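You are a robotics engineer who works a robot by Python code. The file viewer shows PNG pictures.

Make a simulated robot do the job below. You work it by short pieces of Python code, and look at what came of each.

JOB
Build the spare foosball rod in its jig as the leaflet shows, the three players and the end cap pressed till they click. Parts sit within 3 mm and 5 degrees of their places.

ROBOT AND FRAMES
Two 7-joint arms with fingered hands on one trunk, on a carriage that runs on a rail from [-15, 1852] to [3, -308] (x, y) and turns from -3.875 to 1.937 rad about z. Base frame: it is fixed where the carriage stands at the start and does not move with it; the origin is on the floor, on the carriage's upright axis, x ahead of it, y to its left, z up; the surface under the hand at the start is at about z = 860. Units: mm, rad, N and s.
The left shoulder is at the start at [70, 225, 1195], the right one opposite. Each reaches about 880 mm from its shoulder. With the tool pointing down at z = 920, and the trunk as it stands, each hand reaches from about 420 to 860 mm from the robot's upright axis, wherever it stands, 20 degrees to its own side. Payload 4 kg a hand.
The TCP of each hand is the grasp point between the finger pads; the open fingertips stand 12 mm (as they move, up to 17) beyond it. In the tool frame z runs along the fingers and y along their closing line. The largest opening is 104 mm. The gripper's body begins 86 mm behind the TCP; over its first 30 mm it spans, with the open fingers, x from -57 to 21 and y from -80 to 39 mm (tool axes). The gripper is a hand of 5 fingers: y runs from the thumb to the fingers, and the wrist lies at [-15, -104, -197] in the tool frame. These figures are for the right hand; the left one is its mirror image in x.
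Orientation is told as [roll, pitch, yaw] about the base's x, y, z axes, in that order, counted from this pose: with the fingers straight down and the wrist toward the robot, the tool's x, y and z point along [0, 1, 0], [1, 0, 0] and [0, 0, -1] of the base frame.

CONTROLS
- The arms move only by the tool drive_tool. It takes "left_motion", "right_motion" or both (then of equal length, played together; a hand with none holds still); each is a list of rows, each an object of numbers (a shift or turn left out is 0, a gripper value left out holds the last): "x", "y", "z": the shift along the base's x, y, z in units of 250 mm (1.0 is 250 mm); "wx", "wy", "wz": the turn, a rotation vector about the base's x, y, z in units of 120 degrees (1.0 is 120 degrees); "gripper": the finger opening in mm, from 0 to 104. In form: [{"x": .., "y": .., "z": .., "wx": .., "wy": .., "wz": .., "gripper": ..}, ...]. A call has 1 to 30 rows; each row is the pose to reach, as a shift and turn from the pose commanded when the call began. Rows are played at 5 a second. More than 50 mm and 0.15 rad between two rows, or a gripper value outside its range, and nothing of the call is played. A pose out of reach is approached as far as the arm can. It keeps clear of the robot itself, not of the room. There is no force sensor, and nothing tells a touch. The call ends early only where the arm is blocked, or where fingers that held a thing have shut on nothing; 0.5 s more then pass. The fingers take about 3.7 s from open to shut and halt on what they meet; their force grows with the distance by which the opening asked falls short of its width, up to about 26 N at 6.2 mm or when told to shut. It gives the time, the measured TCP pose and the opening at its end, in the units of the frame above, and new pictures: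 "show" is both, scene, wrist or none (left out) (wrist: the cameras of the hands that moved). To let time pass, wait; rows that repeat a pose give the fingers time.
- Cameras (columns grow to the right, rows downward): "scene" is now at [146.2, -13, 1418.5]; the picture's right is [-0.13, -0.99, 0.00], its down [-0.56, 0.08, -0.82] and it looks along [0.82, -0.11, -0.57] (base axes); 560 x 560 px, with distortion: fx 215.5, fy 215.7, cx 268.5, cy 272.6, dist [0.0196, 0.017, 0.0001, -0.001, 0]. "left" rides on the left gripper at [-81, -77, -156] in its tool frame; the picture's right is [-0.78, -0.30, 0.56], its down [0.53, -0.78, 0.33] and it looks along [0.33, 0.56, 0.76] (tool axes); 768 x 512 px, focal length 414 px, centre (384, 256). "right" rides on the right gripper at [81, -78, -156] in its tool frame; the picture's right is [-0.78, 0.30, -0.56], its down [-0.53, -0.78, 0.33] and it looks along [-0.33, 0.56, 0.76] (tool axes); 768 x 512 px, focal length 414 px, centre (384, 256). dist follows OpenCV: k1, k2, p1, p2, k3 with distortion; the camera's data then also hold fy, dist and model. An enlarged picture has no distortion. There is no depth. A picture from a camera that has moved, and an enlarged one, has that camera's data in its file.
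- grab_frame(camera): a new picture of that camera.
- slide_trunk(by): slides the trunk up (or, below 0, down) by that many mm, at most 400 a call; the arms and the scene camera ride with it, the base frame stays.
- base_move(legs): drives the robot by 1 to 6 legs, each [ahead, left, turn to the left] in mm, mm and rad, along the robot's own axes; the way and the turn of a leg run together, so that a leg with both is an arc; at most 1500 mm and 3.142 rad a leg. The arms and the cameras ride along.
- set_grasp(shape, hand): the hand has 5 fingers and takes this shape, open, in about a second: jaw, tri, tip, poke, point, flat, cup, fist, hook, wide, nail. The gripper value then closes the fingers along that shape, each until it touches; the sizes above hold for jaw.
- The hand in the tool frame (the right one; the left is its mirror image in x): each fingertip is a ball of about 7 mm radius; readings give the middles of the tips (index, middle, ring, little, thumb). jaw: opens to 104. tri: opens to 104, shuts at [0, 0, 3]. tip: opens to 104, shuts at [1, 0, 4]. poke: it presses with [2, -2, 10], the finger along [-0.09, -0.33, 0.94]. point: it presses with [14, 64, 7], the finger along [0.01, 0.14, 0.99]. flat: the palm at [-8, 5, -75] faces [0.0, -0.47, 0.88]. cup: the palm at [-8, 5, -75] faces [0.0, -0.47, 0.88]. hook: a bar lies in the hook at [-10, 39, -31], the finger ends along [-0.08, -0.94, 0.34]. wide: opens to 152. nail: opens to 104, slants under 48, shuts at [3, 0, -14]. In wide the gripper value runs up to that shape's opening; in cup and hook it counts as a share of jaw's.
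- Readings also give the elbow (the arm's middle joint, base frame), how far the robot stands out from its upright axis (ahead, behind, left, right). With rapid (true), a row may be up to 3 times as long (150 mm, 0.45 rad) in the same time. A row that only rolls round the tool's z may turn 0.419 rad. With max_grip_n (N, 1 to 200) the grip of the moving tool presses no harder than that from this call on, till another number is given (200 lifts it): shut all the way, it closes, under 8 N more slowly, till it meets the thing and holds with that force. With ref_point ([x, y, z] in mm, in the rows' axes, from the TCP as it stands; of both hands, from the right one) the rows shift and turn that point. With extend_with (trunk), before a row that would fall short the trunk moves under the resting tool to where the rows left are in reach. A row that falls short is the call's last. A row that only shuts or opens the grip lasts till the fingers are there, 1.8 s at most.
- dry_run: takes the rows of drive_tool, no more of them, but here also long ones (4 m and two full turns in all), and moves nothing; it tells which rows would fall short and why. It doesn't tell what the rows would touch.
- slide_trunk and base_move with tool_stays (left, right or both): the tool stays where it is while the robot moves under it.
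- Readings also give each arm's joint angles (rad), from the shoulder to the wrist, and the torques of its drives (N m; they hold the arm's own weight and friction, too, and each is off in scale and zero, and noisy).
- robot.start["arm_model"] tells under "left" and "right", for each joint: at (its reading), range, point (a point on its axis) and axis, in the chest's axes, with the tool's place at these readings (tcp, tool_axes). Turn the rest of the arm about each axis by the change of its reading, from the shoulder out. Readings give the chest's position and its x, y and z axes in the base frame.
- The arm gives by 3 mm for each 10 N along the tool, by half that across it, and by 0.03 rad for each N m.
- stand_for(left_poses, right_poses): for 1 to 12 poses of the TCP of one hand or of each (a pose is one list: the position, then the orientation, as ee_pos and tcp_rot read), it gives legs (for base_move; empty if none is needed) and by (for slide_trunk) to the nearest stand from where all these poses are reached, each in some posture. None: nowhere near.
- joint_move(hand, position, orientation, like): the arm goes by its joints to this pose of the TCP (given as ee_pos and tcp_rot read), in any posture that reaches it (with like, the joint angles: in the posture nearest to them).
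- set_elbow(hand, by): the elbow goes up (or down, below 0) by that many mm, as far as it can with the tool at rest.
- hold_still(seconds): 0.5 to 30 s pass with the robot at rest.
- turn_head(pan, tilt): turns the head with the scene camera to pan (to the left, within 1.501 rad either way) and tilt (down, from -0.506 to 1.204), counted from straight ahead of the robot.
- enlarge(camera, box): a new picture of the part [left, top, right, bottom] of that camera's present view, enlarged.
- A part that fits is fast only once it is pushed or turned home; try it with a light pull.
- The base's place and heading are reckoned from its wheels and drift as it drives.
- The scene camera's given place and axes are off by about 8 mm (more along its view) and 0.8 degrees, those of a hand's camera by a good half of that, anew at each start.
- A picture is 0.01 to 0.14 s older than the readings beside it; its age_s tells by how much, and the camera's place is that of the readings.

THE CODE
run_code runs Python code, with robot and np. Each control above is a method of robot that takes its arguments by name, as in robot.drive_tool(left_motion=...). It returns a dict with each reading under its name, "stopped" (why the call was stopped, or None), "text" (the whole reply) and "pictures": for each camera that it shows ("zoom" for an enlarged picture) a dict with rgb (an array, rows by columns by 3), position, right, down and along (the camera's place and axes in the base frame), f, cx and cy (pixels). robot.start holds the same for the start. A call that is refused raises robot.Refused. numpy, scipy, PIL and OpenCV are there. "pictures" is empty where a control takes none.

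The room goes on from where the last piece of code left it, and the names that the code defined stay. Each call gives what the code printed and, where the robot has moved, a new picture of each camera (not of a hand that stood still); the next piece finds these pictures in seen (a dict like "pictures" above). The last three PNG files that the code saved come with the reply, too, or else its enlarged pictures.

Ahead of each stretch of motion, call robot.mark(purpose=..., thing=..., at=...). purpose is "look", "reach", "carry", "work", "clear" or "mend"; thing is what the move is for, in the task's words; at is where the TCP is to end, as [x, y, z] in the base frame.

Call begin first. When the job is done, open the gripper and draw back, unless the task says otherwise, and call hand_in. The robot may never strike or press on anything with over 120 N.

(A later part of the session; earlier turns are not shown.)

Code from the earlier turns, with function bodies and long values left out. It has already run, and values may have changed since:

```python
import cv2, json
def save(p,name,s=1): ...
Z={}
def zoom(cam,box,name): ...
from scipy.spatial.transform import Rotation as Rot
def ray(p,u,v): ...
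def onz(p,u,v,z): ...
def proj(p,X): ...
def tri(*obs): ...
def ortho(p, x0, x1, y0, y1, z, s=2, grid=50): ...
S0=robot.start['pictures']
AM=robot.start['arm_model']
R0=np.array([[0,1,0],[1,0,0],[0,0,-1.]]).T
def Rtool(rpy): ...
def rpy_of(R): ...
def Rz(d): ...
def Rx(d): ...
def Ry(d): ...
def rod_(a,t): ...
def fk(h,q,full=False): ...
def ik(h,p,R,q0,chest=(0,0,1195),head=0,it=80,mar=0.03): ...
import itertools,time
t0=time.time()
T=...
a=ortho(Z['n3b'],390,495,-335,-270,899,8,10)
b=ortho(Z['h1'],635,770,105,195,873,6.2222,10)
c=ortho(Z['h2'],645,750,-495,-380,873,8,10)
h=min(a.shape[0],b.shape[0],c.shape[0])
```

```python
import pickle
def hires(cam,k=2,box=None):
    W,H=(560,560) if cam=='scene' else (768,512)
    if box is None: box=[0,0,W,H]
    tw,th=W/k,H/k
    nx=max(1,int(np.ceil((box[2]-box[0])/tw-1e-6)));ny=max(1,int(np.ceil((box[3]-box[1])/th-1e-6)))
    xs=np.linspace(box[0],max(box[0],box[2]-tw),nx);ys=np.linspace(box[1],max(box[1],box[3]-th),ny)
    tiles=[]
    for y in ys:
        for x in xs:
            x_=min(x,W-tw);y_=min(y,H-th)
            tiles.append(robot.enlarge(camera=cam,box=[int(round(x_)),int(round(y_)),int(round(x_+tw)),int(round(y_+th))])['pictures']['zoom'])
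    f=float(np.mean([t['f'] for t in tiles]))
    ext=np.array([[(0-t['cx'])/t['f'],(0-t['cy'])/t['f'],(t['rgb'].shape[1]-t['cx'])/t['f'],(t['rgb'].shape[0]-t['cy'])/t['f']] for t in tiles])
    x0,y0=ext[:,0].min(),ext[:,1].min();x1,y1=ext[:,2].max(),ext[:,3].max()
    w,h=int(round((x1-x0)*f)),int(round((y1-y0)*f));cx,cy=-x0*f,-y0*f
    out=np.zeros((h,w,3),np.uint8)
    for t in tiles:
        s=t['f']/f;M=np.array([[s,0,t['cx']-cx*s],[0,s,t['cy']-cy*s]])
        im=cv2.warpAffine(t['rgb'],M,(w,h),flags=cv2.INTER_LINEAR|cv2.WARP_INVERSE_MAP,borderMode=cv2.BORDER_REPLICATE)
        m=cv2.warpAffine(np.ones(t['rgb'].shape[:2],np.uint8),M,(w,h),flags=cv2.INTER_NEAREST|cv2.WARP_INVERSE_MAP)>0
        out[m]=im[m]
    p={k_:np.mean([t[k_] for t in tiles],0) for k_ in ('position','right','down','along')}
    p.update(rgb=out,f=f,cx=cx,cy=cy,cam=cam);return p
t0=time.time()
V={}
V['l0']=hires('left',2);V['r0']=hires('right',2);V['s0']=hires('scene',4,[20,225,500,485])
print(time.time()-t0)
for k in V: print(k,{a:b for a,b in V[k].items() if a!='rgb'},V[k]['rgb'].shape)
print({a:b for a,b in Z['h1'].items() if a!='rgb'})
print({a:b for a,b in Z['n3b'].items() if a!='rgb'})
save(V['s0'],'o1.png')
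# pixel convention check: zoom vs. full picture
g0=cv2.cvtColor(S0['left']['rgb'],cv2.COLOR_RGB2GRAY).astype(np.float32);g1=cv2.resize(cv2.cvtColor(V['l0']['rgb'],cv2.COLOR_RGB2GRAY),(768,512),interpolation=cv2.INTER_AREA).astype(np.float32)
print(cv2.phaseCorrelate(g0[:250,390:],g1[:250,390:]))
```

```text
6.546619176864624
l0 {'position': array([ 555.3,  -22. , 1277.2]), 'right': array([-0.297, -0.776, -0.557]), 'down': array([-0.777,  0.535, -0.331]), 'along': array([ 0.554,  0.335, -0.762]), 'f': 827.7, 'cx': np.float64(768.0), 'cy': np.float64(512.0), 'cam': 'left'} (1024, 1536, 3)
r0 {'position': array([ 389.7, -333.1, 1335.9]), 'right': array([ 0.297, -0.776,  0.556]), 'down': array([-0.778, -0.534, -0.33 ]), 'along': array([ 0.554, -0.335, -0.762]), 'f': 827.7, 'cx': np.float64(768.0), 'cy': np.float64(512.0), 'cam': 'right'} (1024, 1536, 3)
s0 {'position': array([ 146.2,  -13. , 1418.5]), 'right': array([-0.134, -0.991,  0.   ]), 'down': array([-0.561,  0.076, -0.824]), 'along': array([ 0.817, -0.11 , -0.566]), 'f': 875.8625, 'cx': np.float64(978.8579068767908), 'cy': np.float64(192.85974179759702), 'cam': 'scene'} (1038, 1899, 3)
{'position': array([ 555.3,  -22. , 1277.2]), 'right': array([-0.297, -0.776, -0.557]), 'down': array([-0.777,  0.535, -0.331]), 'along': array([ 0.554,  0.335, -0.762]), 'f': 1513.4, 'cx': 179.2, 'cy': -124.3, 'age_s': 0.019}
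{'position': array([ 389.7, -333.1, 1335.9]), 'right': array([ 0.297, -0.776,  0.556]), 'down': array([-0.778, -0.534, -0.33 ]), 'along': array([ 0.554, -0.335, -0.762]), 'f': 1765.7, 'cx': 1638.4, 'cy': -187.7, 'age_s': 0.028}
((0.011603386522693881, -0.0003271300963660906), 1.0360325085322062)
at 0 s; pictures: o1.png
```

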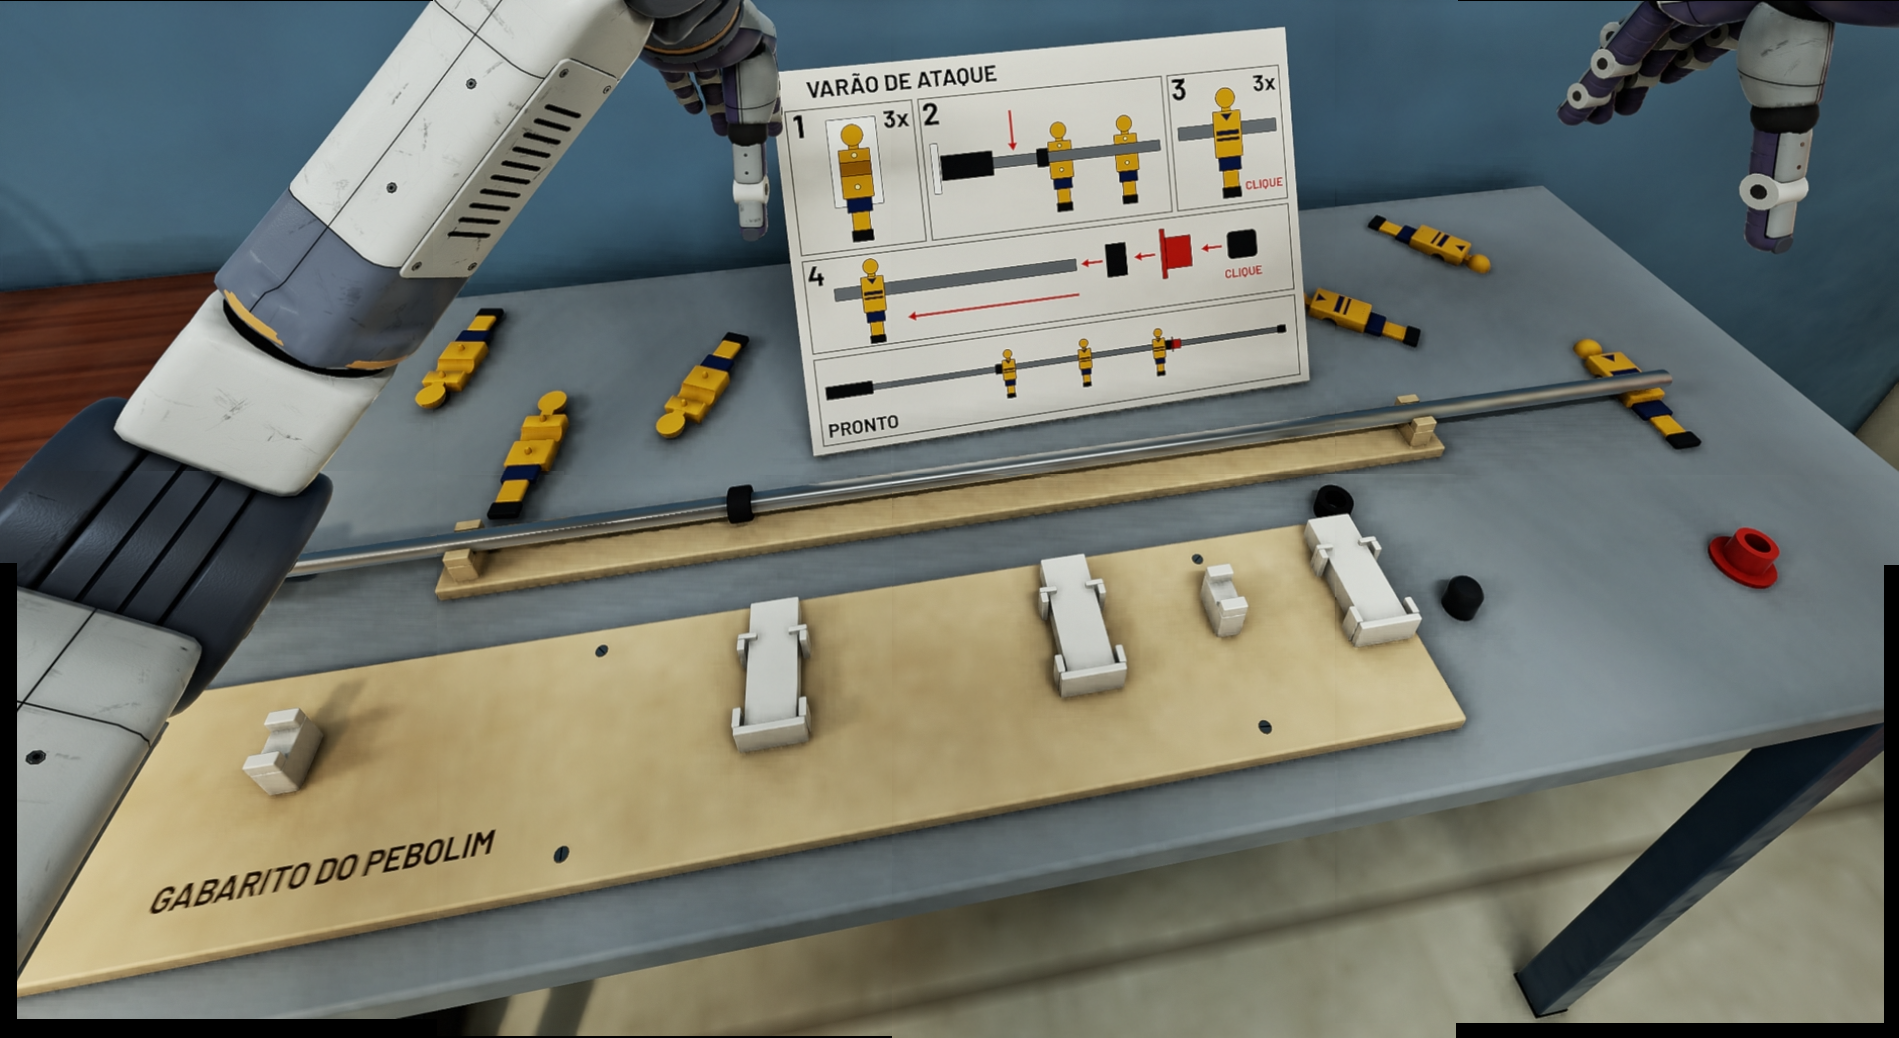

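```python
from scipy.interpolate import PchipInterpolator
CMD={'left':[np.array([632.0,60.0,1121.0]),R0.copy()],'right':[np.array([468.2,-414.0,1180.3]),R0.copy()]}
GR={'left':104.,'right':104.}
LAST=dict(robot.start);LOG=[]
def state(r,hands=('left','right')):
    LAST.update({k:v for k,v in r.items() if k!='pictures'})
    LOG.append({k:v for k,v in r.items() if k not in('pictures','text')})
    print('t',r.get('t'),'stopped',r['stopped'],'chest',r.get('chest position'))
    for h in hands:
        p=np.array(r[h+'_ee_pos']);R=Rtool(r[h+'_tcp_rot'])
        print(' ',h,p,'dp',(p-CMD[h][0]).round(1),'dr',np.degrees(Rot.from_matrix(R@CMD[h][1].T).as_rotvec()).round(2),'grip',r[h+'_grip_width'],'q',np.array(r[h+'_joint angles']).round(2))
def dense(h,wps,N=400):
    P=[CMD[h][0]];Rs=[CMD[h][1]];G=[GR[h]]
    for w in wps:
        P.append(np.array(w[0],float));Rs.append(Rs[-1] if len(w)<2 or w[1] is None else w[1]);G.append(G[-1] if len(w)<3 or w[2] is None else w[2])
    P=np.array(P);Q=Rot.from_matrix(np.array(Rs)).as_quat()
    for i in range(1,len(Q)):
        if Q[i]@Q[i-1]<0:Q[i]*=-1
    return P,Q,np.array(G,float)
def plan(moves,v=38,w=0.125,n=None):
    D={h:dense(h,wps) for h,wps in moves.items()}
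    seg=0
    for P,Q,G in D.values():
        ang=2*np.arccos(np.clip((Q[1:]*Q[:-1]).sum(1),-1,1))
        seg=np.maximum(seg,np.maximum(np.linalg.norm(np.diff(P,axis=0),axis=1)/v,ang/w))
    seg=np.maximum(seg,.05);s=np.r_[0,np.cumsum(seg+0.6*np.minimum(1,seg*2))]
    F={h:[PchipInterpolator(s,a) for a in D[h]] for h in D}
    n=n or max(2,int(np.ceil(s[-1]+1.5)))
    while True:
        vel=np.minimum(1,np.minimum(np.arange(n)+.7,n-np.arange(n)-.4)/2.5);u=np.cumsum(vel)/vel.sum()*s[-1]
        out={};ok=True
        for h in D:
            P,Q,G=[f(u) for f in F[h]];R=Rot.from_quat(Q)
            PP=np.vstack([CMD[h][0],P]);RR=Rot.concatenate([Rot.from_matrix(CMD[h][1]),R])
            if np.linalg.norm(np.diff(PP,axis=0),axis=1).max()>min(49,v*1.3) or (RR[1:]*RR[:-1].inv()).magnitude().max()>0.147: ok=False
            out[h]=(P,R.as_matrix(),G)
        if ok:return out
        n+=1
def torows(h,P,R,G):
    rows=[]
    for p,r,g in zip(P,R,G):
        d=(p-CMD[h][0])/250;wv=Rot.from_matrix(r@CMD[h][1].T).as_rotvec()/np.radians(120)
        row=dict(x=float(d[0]),y=float(d[1]),z=float(d[2]),wx=float(wv[0]),wy=float(wv[1]),wz=float(wv[2]))
        if np.ptp(np.r_[G,GR[h]])>1e-6: row['gripper']=float(np.clip(g,0,104))
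        rows.append(row)
    return rows
def go(moves,v=38,w=0.125,n=None,dry=False,**kw):
    out=plan(moves,v,w,n);N=len(next(iter(out.values()))[0])
    if dry:
        idx=np.unique(np.linspace(0,N-1,min(N,30)).round().astype(int))
        r=robot.dry_run(**{h+'_motion':torows(h,*[a[idx] for a in out[h]]) for h in out});print(N,'rows;',r['text']);return r
    for idx in np.array_split(np.arange(N),int(np.ceil(N/30))):
        r=robot.drive_tool(**{h+'_motion':torows(h,*[a[idx] for a in out[h]]) for h in out},**kw)
        for h in out: CMD[h]=[out[h][0][idx[-1]].copy(),out[h][1][idx[-1]].copy()];GR[h]=float(out[h][2][idx[-1]])
        if r['stopped']: print('!!',r['text']);break
    state(r,list(out));return r
def grip(h,g,n=1,**kw):
    hs=[h] if isinstance(h,str) else h
    r=robot.drive_tool(**{x+'_motion':[{'gripper':g}]*n for x in hs},**kw)
    for x in hs:GR[x]=float(g)
    state(r,hs);return r
for nm,uv in dict(B=[(548,424),(530,450)],C=[(685,404),(707,375)],A=[(444,374),(465,350)]).items():
    print(nm,[onz(V['s0'],*q,868).round(1) for q in uv])
robot.mark(purpose='reach',thing='first back half of a player',at=[645,275,868])
r=robot.set_grasp(shape='tip',hand='left');state(r,['left']);print(r['left_fingertips'])
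go({'left':[((628,170,1050),Rz(-45)@R0,80),((643,275,935),Rz(-93)@R0,58)]},dry=True)
```

```text
B [array([662.5, 266.1, 868. ]), array([637.4, 273. , 868. ])]
C [array([669.4, 160.1, 868. ]), array([700.1, 146.1, 868. ])]
A [array([731.3, 368.6, 868. ]), array([759.2, 360.8, 868. ])]
t 0.9 stopped None chest [-0.6, -0.4, 1194.8]
  left [ 632.3   61.  1121.1] dp [0.3 1.  0.1] dr [-0.06  0.06  0.06] grip 103.6 q [ 1.29  0.22 -0.76  1.56  0.6  -1.88  0.78]
[[-0.3, 57.9, 2.6], [8.8, -3.0, -43.5], [25.1, -8.0, -50.0], [36.1, -8.6, -54.5], [0.4, -58.1, 2.5]]
16 rows; every row is in reach
left fingertips at the last pose, as now bent (base frame): [[640.0, 217.0, 932.0], [652.0, 278.0, 978.0], [669.0, 282.0, 985.0], [680.0, 282.0, 991.0], [646.0, 334.0, 933.0]]
at 1 s; pictures: scene
```

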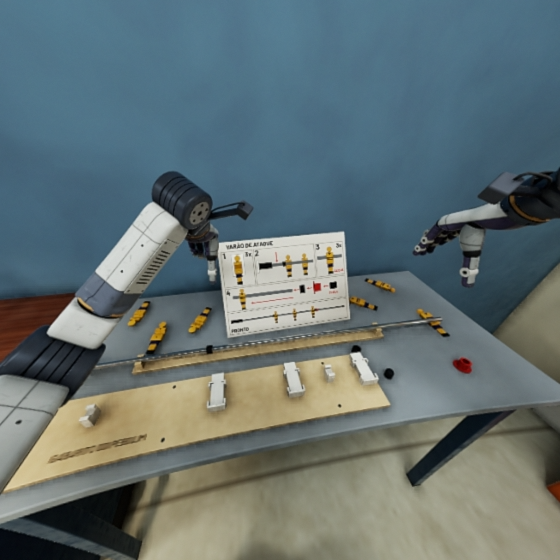

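```python
r=go({'left':[((630,180,1050),Rz(-48)@R0,80),((643,275,935),Rz(-93)@R0,58)]})
def snap(name,cam,k=2,box=None):
    p=hires(cam,k,box);p['st']=dict(LAST);p['cmd']={h:[CMD[h][0].copy(),CMD[h][1].copy()] for h in CMD};V[name]=p;return p
for k in V: V[k]['st']={a:b for a,b in robot.start.items() if a!='pictures'}
LAST.pop('pictures',None)
save(snap('l1','left'),'o1.png');print(r['left_fingertips'])
save(snap('s1','scene',4,[0,225,500,485]),'o2.png')
print({a:b for a,b in V['l1'].items() if a in('position','right','down','along')},V['s1']['position'])
```

```text
t 4.7 stopped None chest [-0.6, -0.5, 1194.8]
  left [643.5 274.7 936.4] dp [ 0.5 -0.3  1.4] dr [0.12 0.05 0.12] grip 59.0 q [ 1.11  0.51 -0.6   0.86  1.43 -1.74 -1.43]
[[0.5, 36.2, 3.9], [8.7, -3.5, -47.5], [24.0, -7.0, -55.7], [36.2, -8.2, -61.7], [-0.2, -37.1, 2.6]]
{'position': array([ 565.875,  356.725, 1091.   ]), 'right': array([-0.76 ,  0.335, -0.556]), 'down': array([ 0.573,  0.75 , -0.331]), 'along': array([ 0.306, -0.57 , -0.762])} [ 146.2  -12.9 1418.5]
at 5 s; pictures: scene, left, o1.png, o2.png
```

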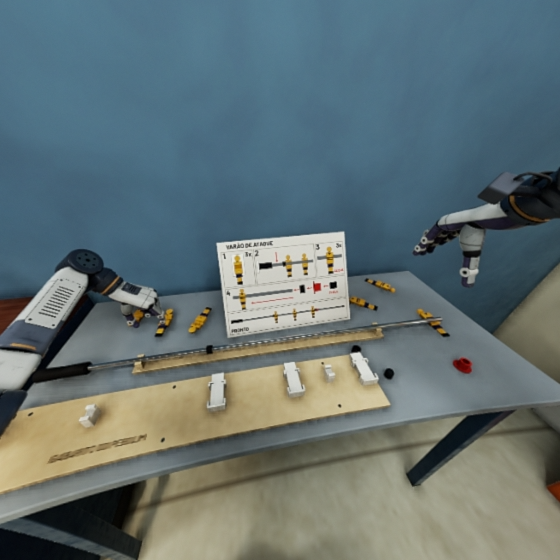

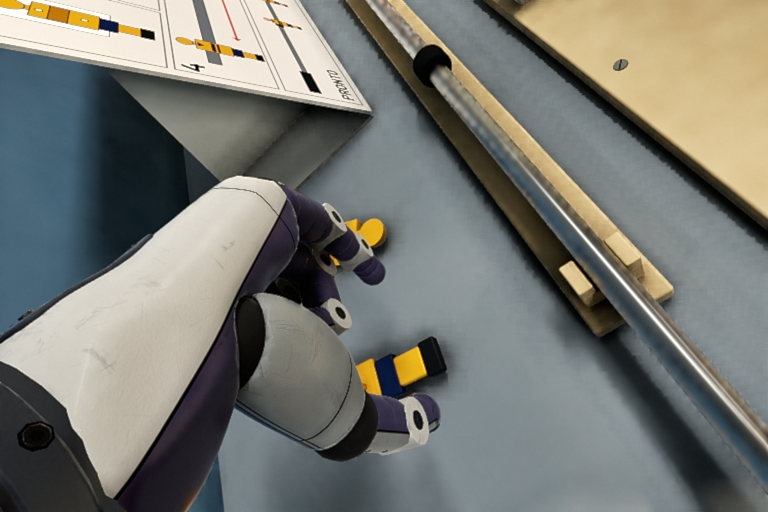

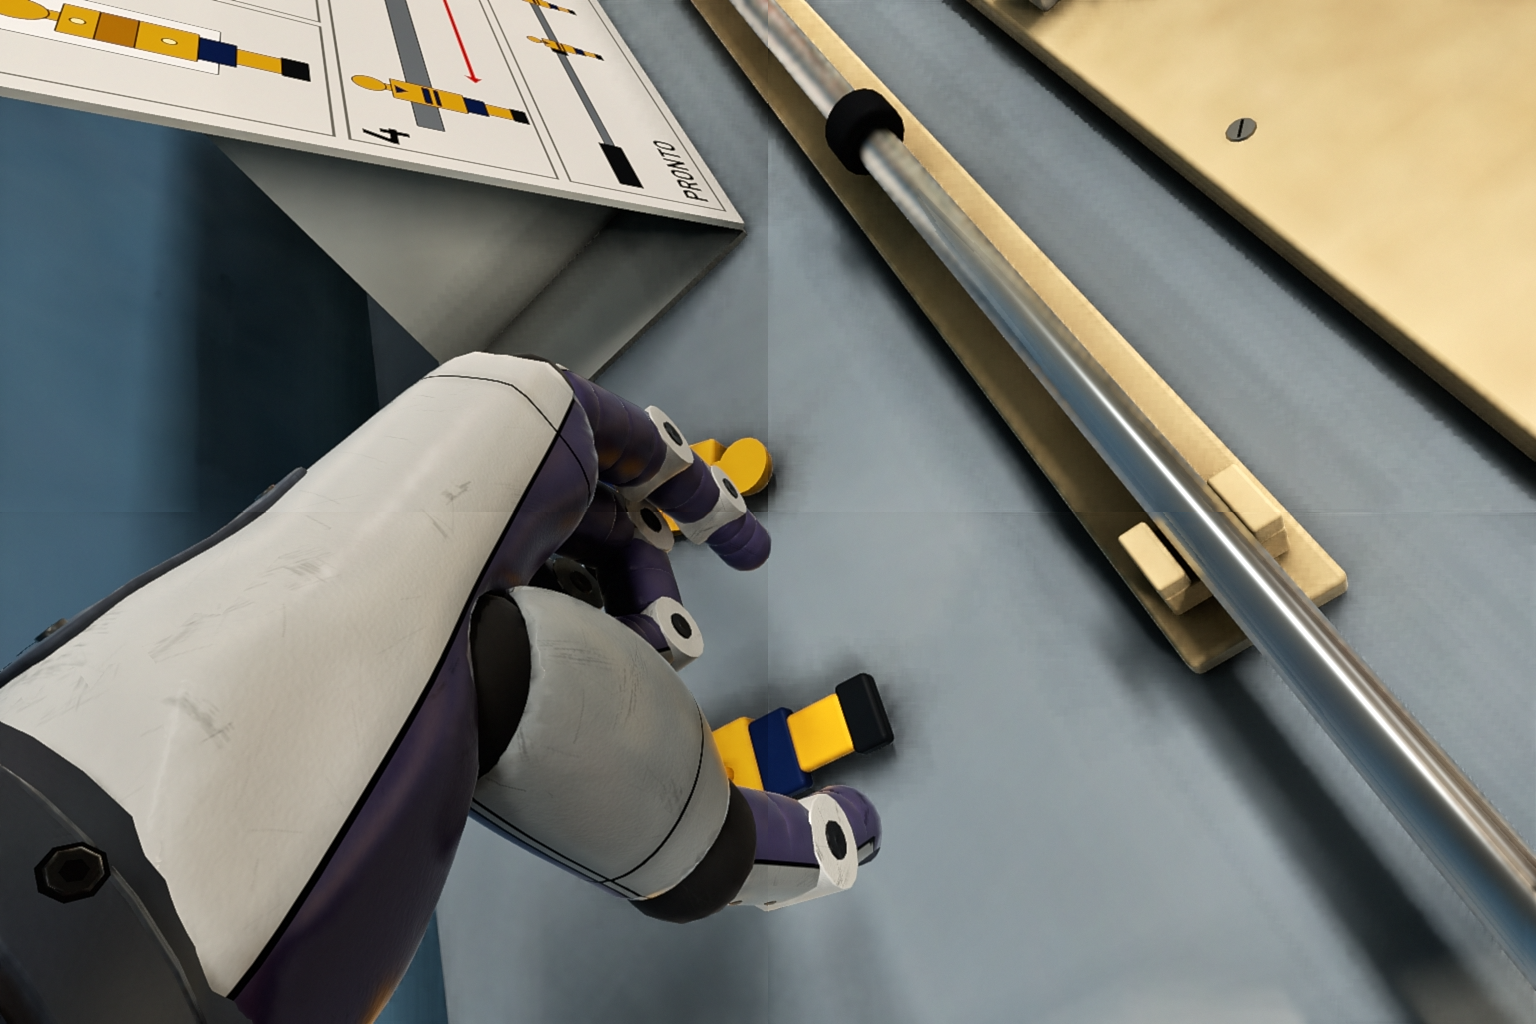

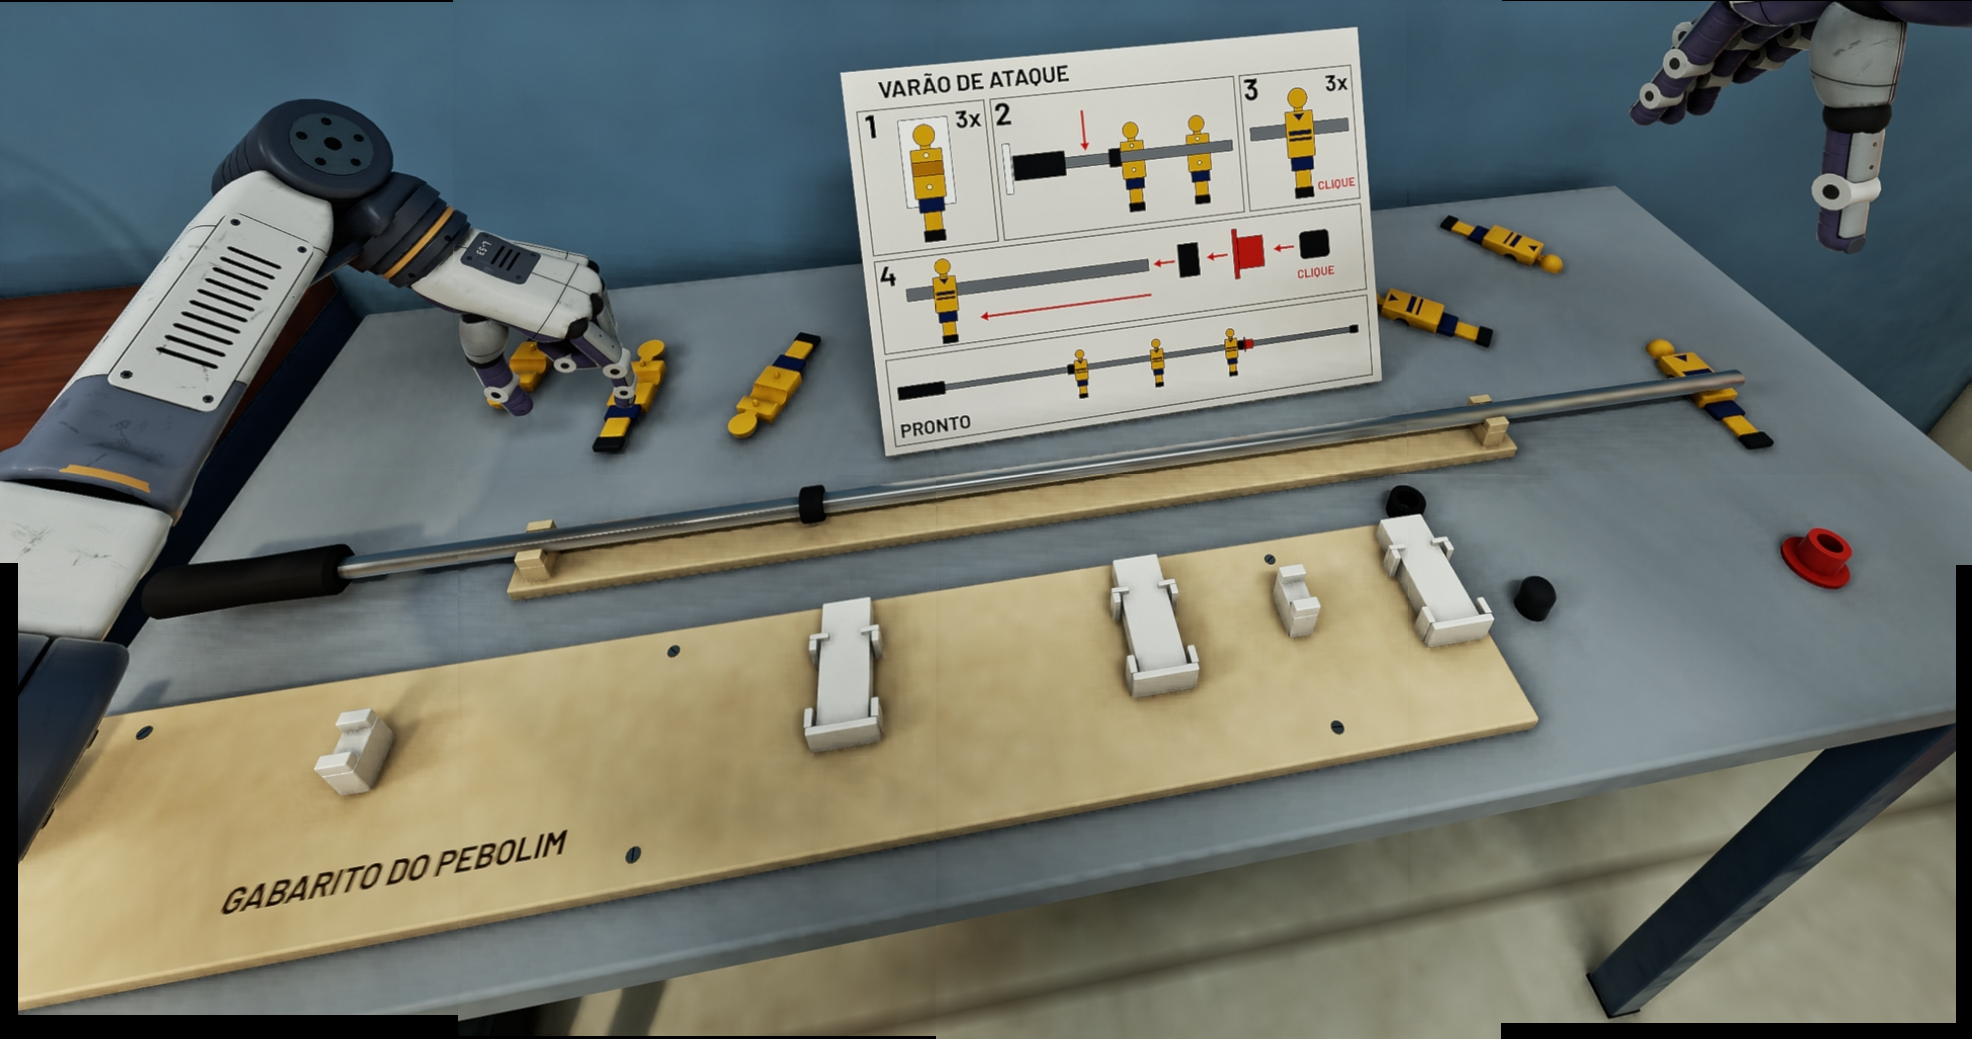

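```python
a=ortho(V['s0'],330,880,-700,560,868,1.4,100);b=ortho(V['s1'],330,880,-700,560,868,1.4,100)
save(cv2.addWeighted(a,.5,b,.5,0),'o1.png')
def tipsw(st,h):
    p=np.array(st[h+'_ee_pos']);R=Rtool(st[h+'_tcp_rot']);return p+np.array(st[h+'_fingertips'])@R.T
def crop(p,c,half,s):
    u0,v0=int(c[0]-half),int(c[1]-half)
    M=np.array([[1/s,0,u0+.5/s-.5],[0,1/s,v0+.5/s-.5]])
    im=cv2.warpAffine(p['rgb'],M,(int(2*half*s),int(2*half*s)),flags=cv2.INTER_CUBIC|cv2.WARP_INVERSE_MAP)
    q=dict(p);q.update(rgb=im,f=p['f']*s,cx=(p['cx']-u0)*s,cy=(p['cy']-v0)*s,off=(u0,v0,s));return q
def circ(q,X,r,col=(0,255,0)):
    d=X-q['position'];d/=np.linalg.norm(d);a=np.cross(d,[0.1,0.2,1]);a/=np.linalg.norm(a);b=np.cross(d,a)
    t=np.linspace(0,2*np.pi,40);line(q,X+r*(np.outer(np.cos(t),a)+np.outer(np.sin(t),b)),col)
def line(q,X,col=(0,255,0),closed=False):
    uv=proj(q,X)-.5;cv2.polylines(q['rgb'],[np.round(uv*16).astype(np.int32)],closed,col,1,cv2.LINE_AA,4)
def tipview(lst,fix=lambda n:V[n]):
    ims=[]
    for n,h,i in lst:
        p=fix(n);X=tipsw(p['st'],h)[i];c=proj(p,X);dist=(X-p['position'])@p['along'];half=int(22*p['f']/dist)
        q=crop(p,c,half,150/half);circ(q,X,7);im=cv2.resize(q['rgb'],(300,300));cv2.putText(im,'%s %s %d'%(n,h,i),(2,14),0,.5,(255,255,0),1);ims.append(im)
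        print(n,h,i,'c',c.round(1),'scale',round(150/half,2))
    while len(ims)%4:ims.append(np.zeros_like(ims[0]))
    return np.vstack([np.hstack(ims[i:i+4]) for i in range(0,len(ims),4)])
TL=[('l0','left',0),('l0','left',4),('l1','left',0),('l1','left',4),('r0','right',0),('r0','right',4),('s1','left',0),('s1','left',4),('s0','left',4),('s1','right',0),('s1','right',4)]
save(tipview(TL),'o2.png')
```

```text
l0 left 0 c [726. 469.] scale 1.83
l0 left 4 c [862.  939.4] scale 1.32
l1 left 0 c [731.4 541.6] scale 1.74
l1 left 4 c [827.  822.9] scale 1.4
r0 right 0 c [810.1 460.5] scale 1.83
r0 right 4 c [672.5 930.6] scale 1.3
s1 left 0 c [627.3 383.1] scale 5.17
s1 left 4 c [524.1 388.6] scale 5.17
s0 left 4 c [754.7 214.7] scale 4.05
s1 right 0 c [1660.9  112.8] scale 3.85
s1 right 4 c [1856.1  235.3] scale 3.12
at 5 s; pictures: o1.png, o2.png
```

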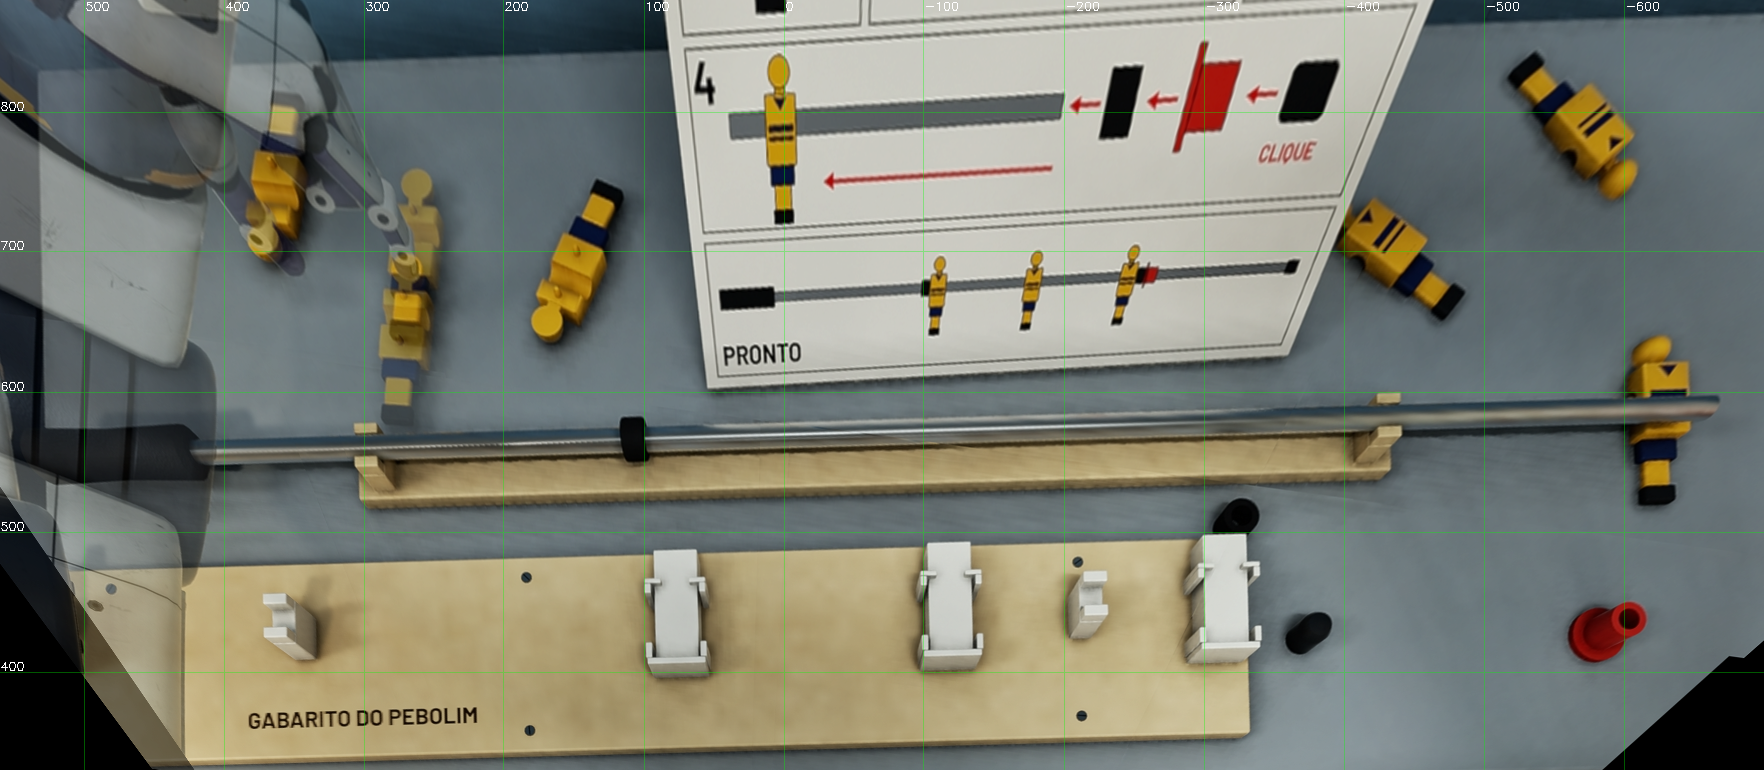

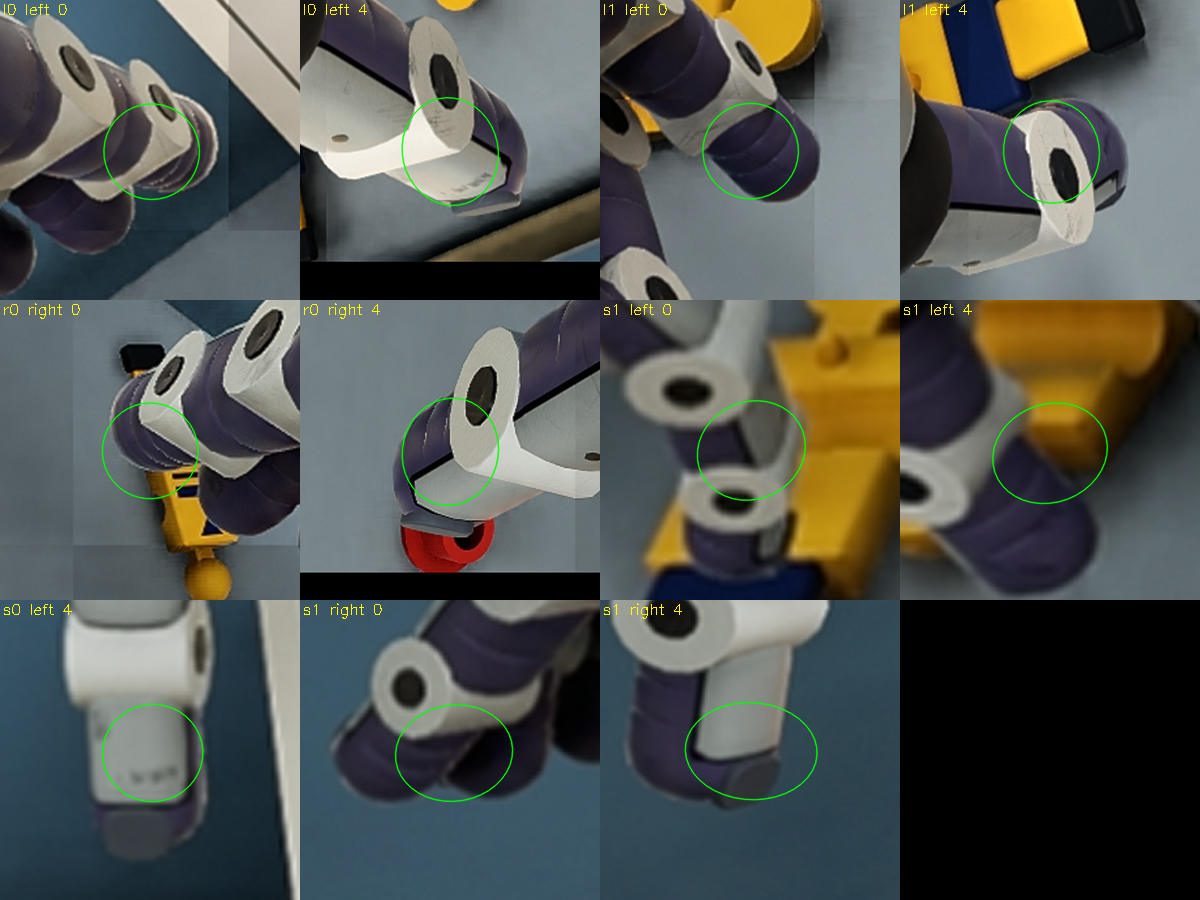

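```python
MOUNT={c:np.zeros(7) for c in('scene','left','right')};VOFF={};STAND={0:np.zeros(3)};CUR=[0]
def applyfix(p,m,vo=None,sd=None):
    C=np.stack([p['right'],p['down'],p['along']],1);U,_,Wt=np.linalg.svd(C);C=U@Wt
    o=p['position']+C@m[:3];C=C@Rot.from_rotvec(m[3:6]/1000).as_matrix()
    if vo is not None: o=o+vo[:3];C=Rot.from_rotvec(vo[3:]/1000).as_matrix()@C
    if sd is not None:
        Rs=rod_((0,0,1),sd[2]/1000);o=Rs@o+np.r_[sd[:2],0];C=Rs@C
    q=dict(p);q.update(position=o,right=C[:,0],down=C[:,1],along=C[:,2],f=p['f']*(1+m[6]/1000));return q
def fx(n):
    p=V[n];return applyfix(p,MOUNT[p['cam']],VOFF.get(p.get('grp',n)),STAND[p.get('stand',0)])
def rect(p,O,a,b,W,H,s):
    u=(np.arange(int(W*s))+.5)/s;v=(np.arange(int(H*s))+.5)/s
    X=O+u[None,:,None]*a+v[:,None,None]*b;uv=(proj(p,X)-.5).astype(np.float32)
    uv[((X-p['position'])@p['along'])<20]=-10
    return cv2.remap(p['rgb'],uv[...,0],uv[...,1],cv2.INTER_CUBIC)
LO=np.array([774,61,1115.]);La=np.array([15.4,-418,0.]);La/=np.linalg.norm(La);Lb=np.array([615,54,860.])-LO;Lb-=La*(Lb@La);Lb/=np.linalg.norm(Lb)
snap('s1L','scene',6,[215,228,355,342]);V['s1L']['grp']='s1';V['s0']['grp']='s0'
ims=[rect(fx(n),LO-10*La-10*Lb,La,Lb,440,320,1.6) for n in('s1L','l0','r0','l1')]
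save(np.vstack([np.hstack(ims[:2]),np.hstack(ims[2:])]),'o1.png')
save(V['l0'],'o2.png');save(V['r0'],'o3.png')
```

```text
at 5 s; pictures: o1.png, o2.png, o3.png
```

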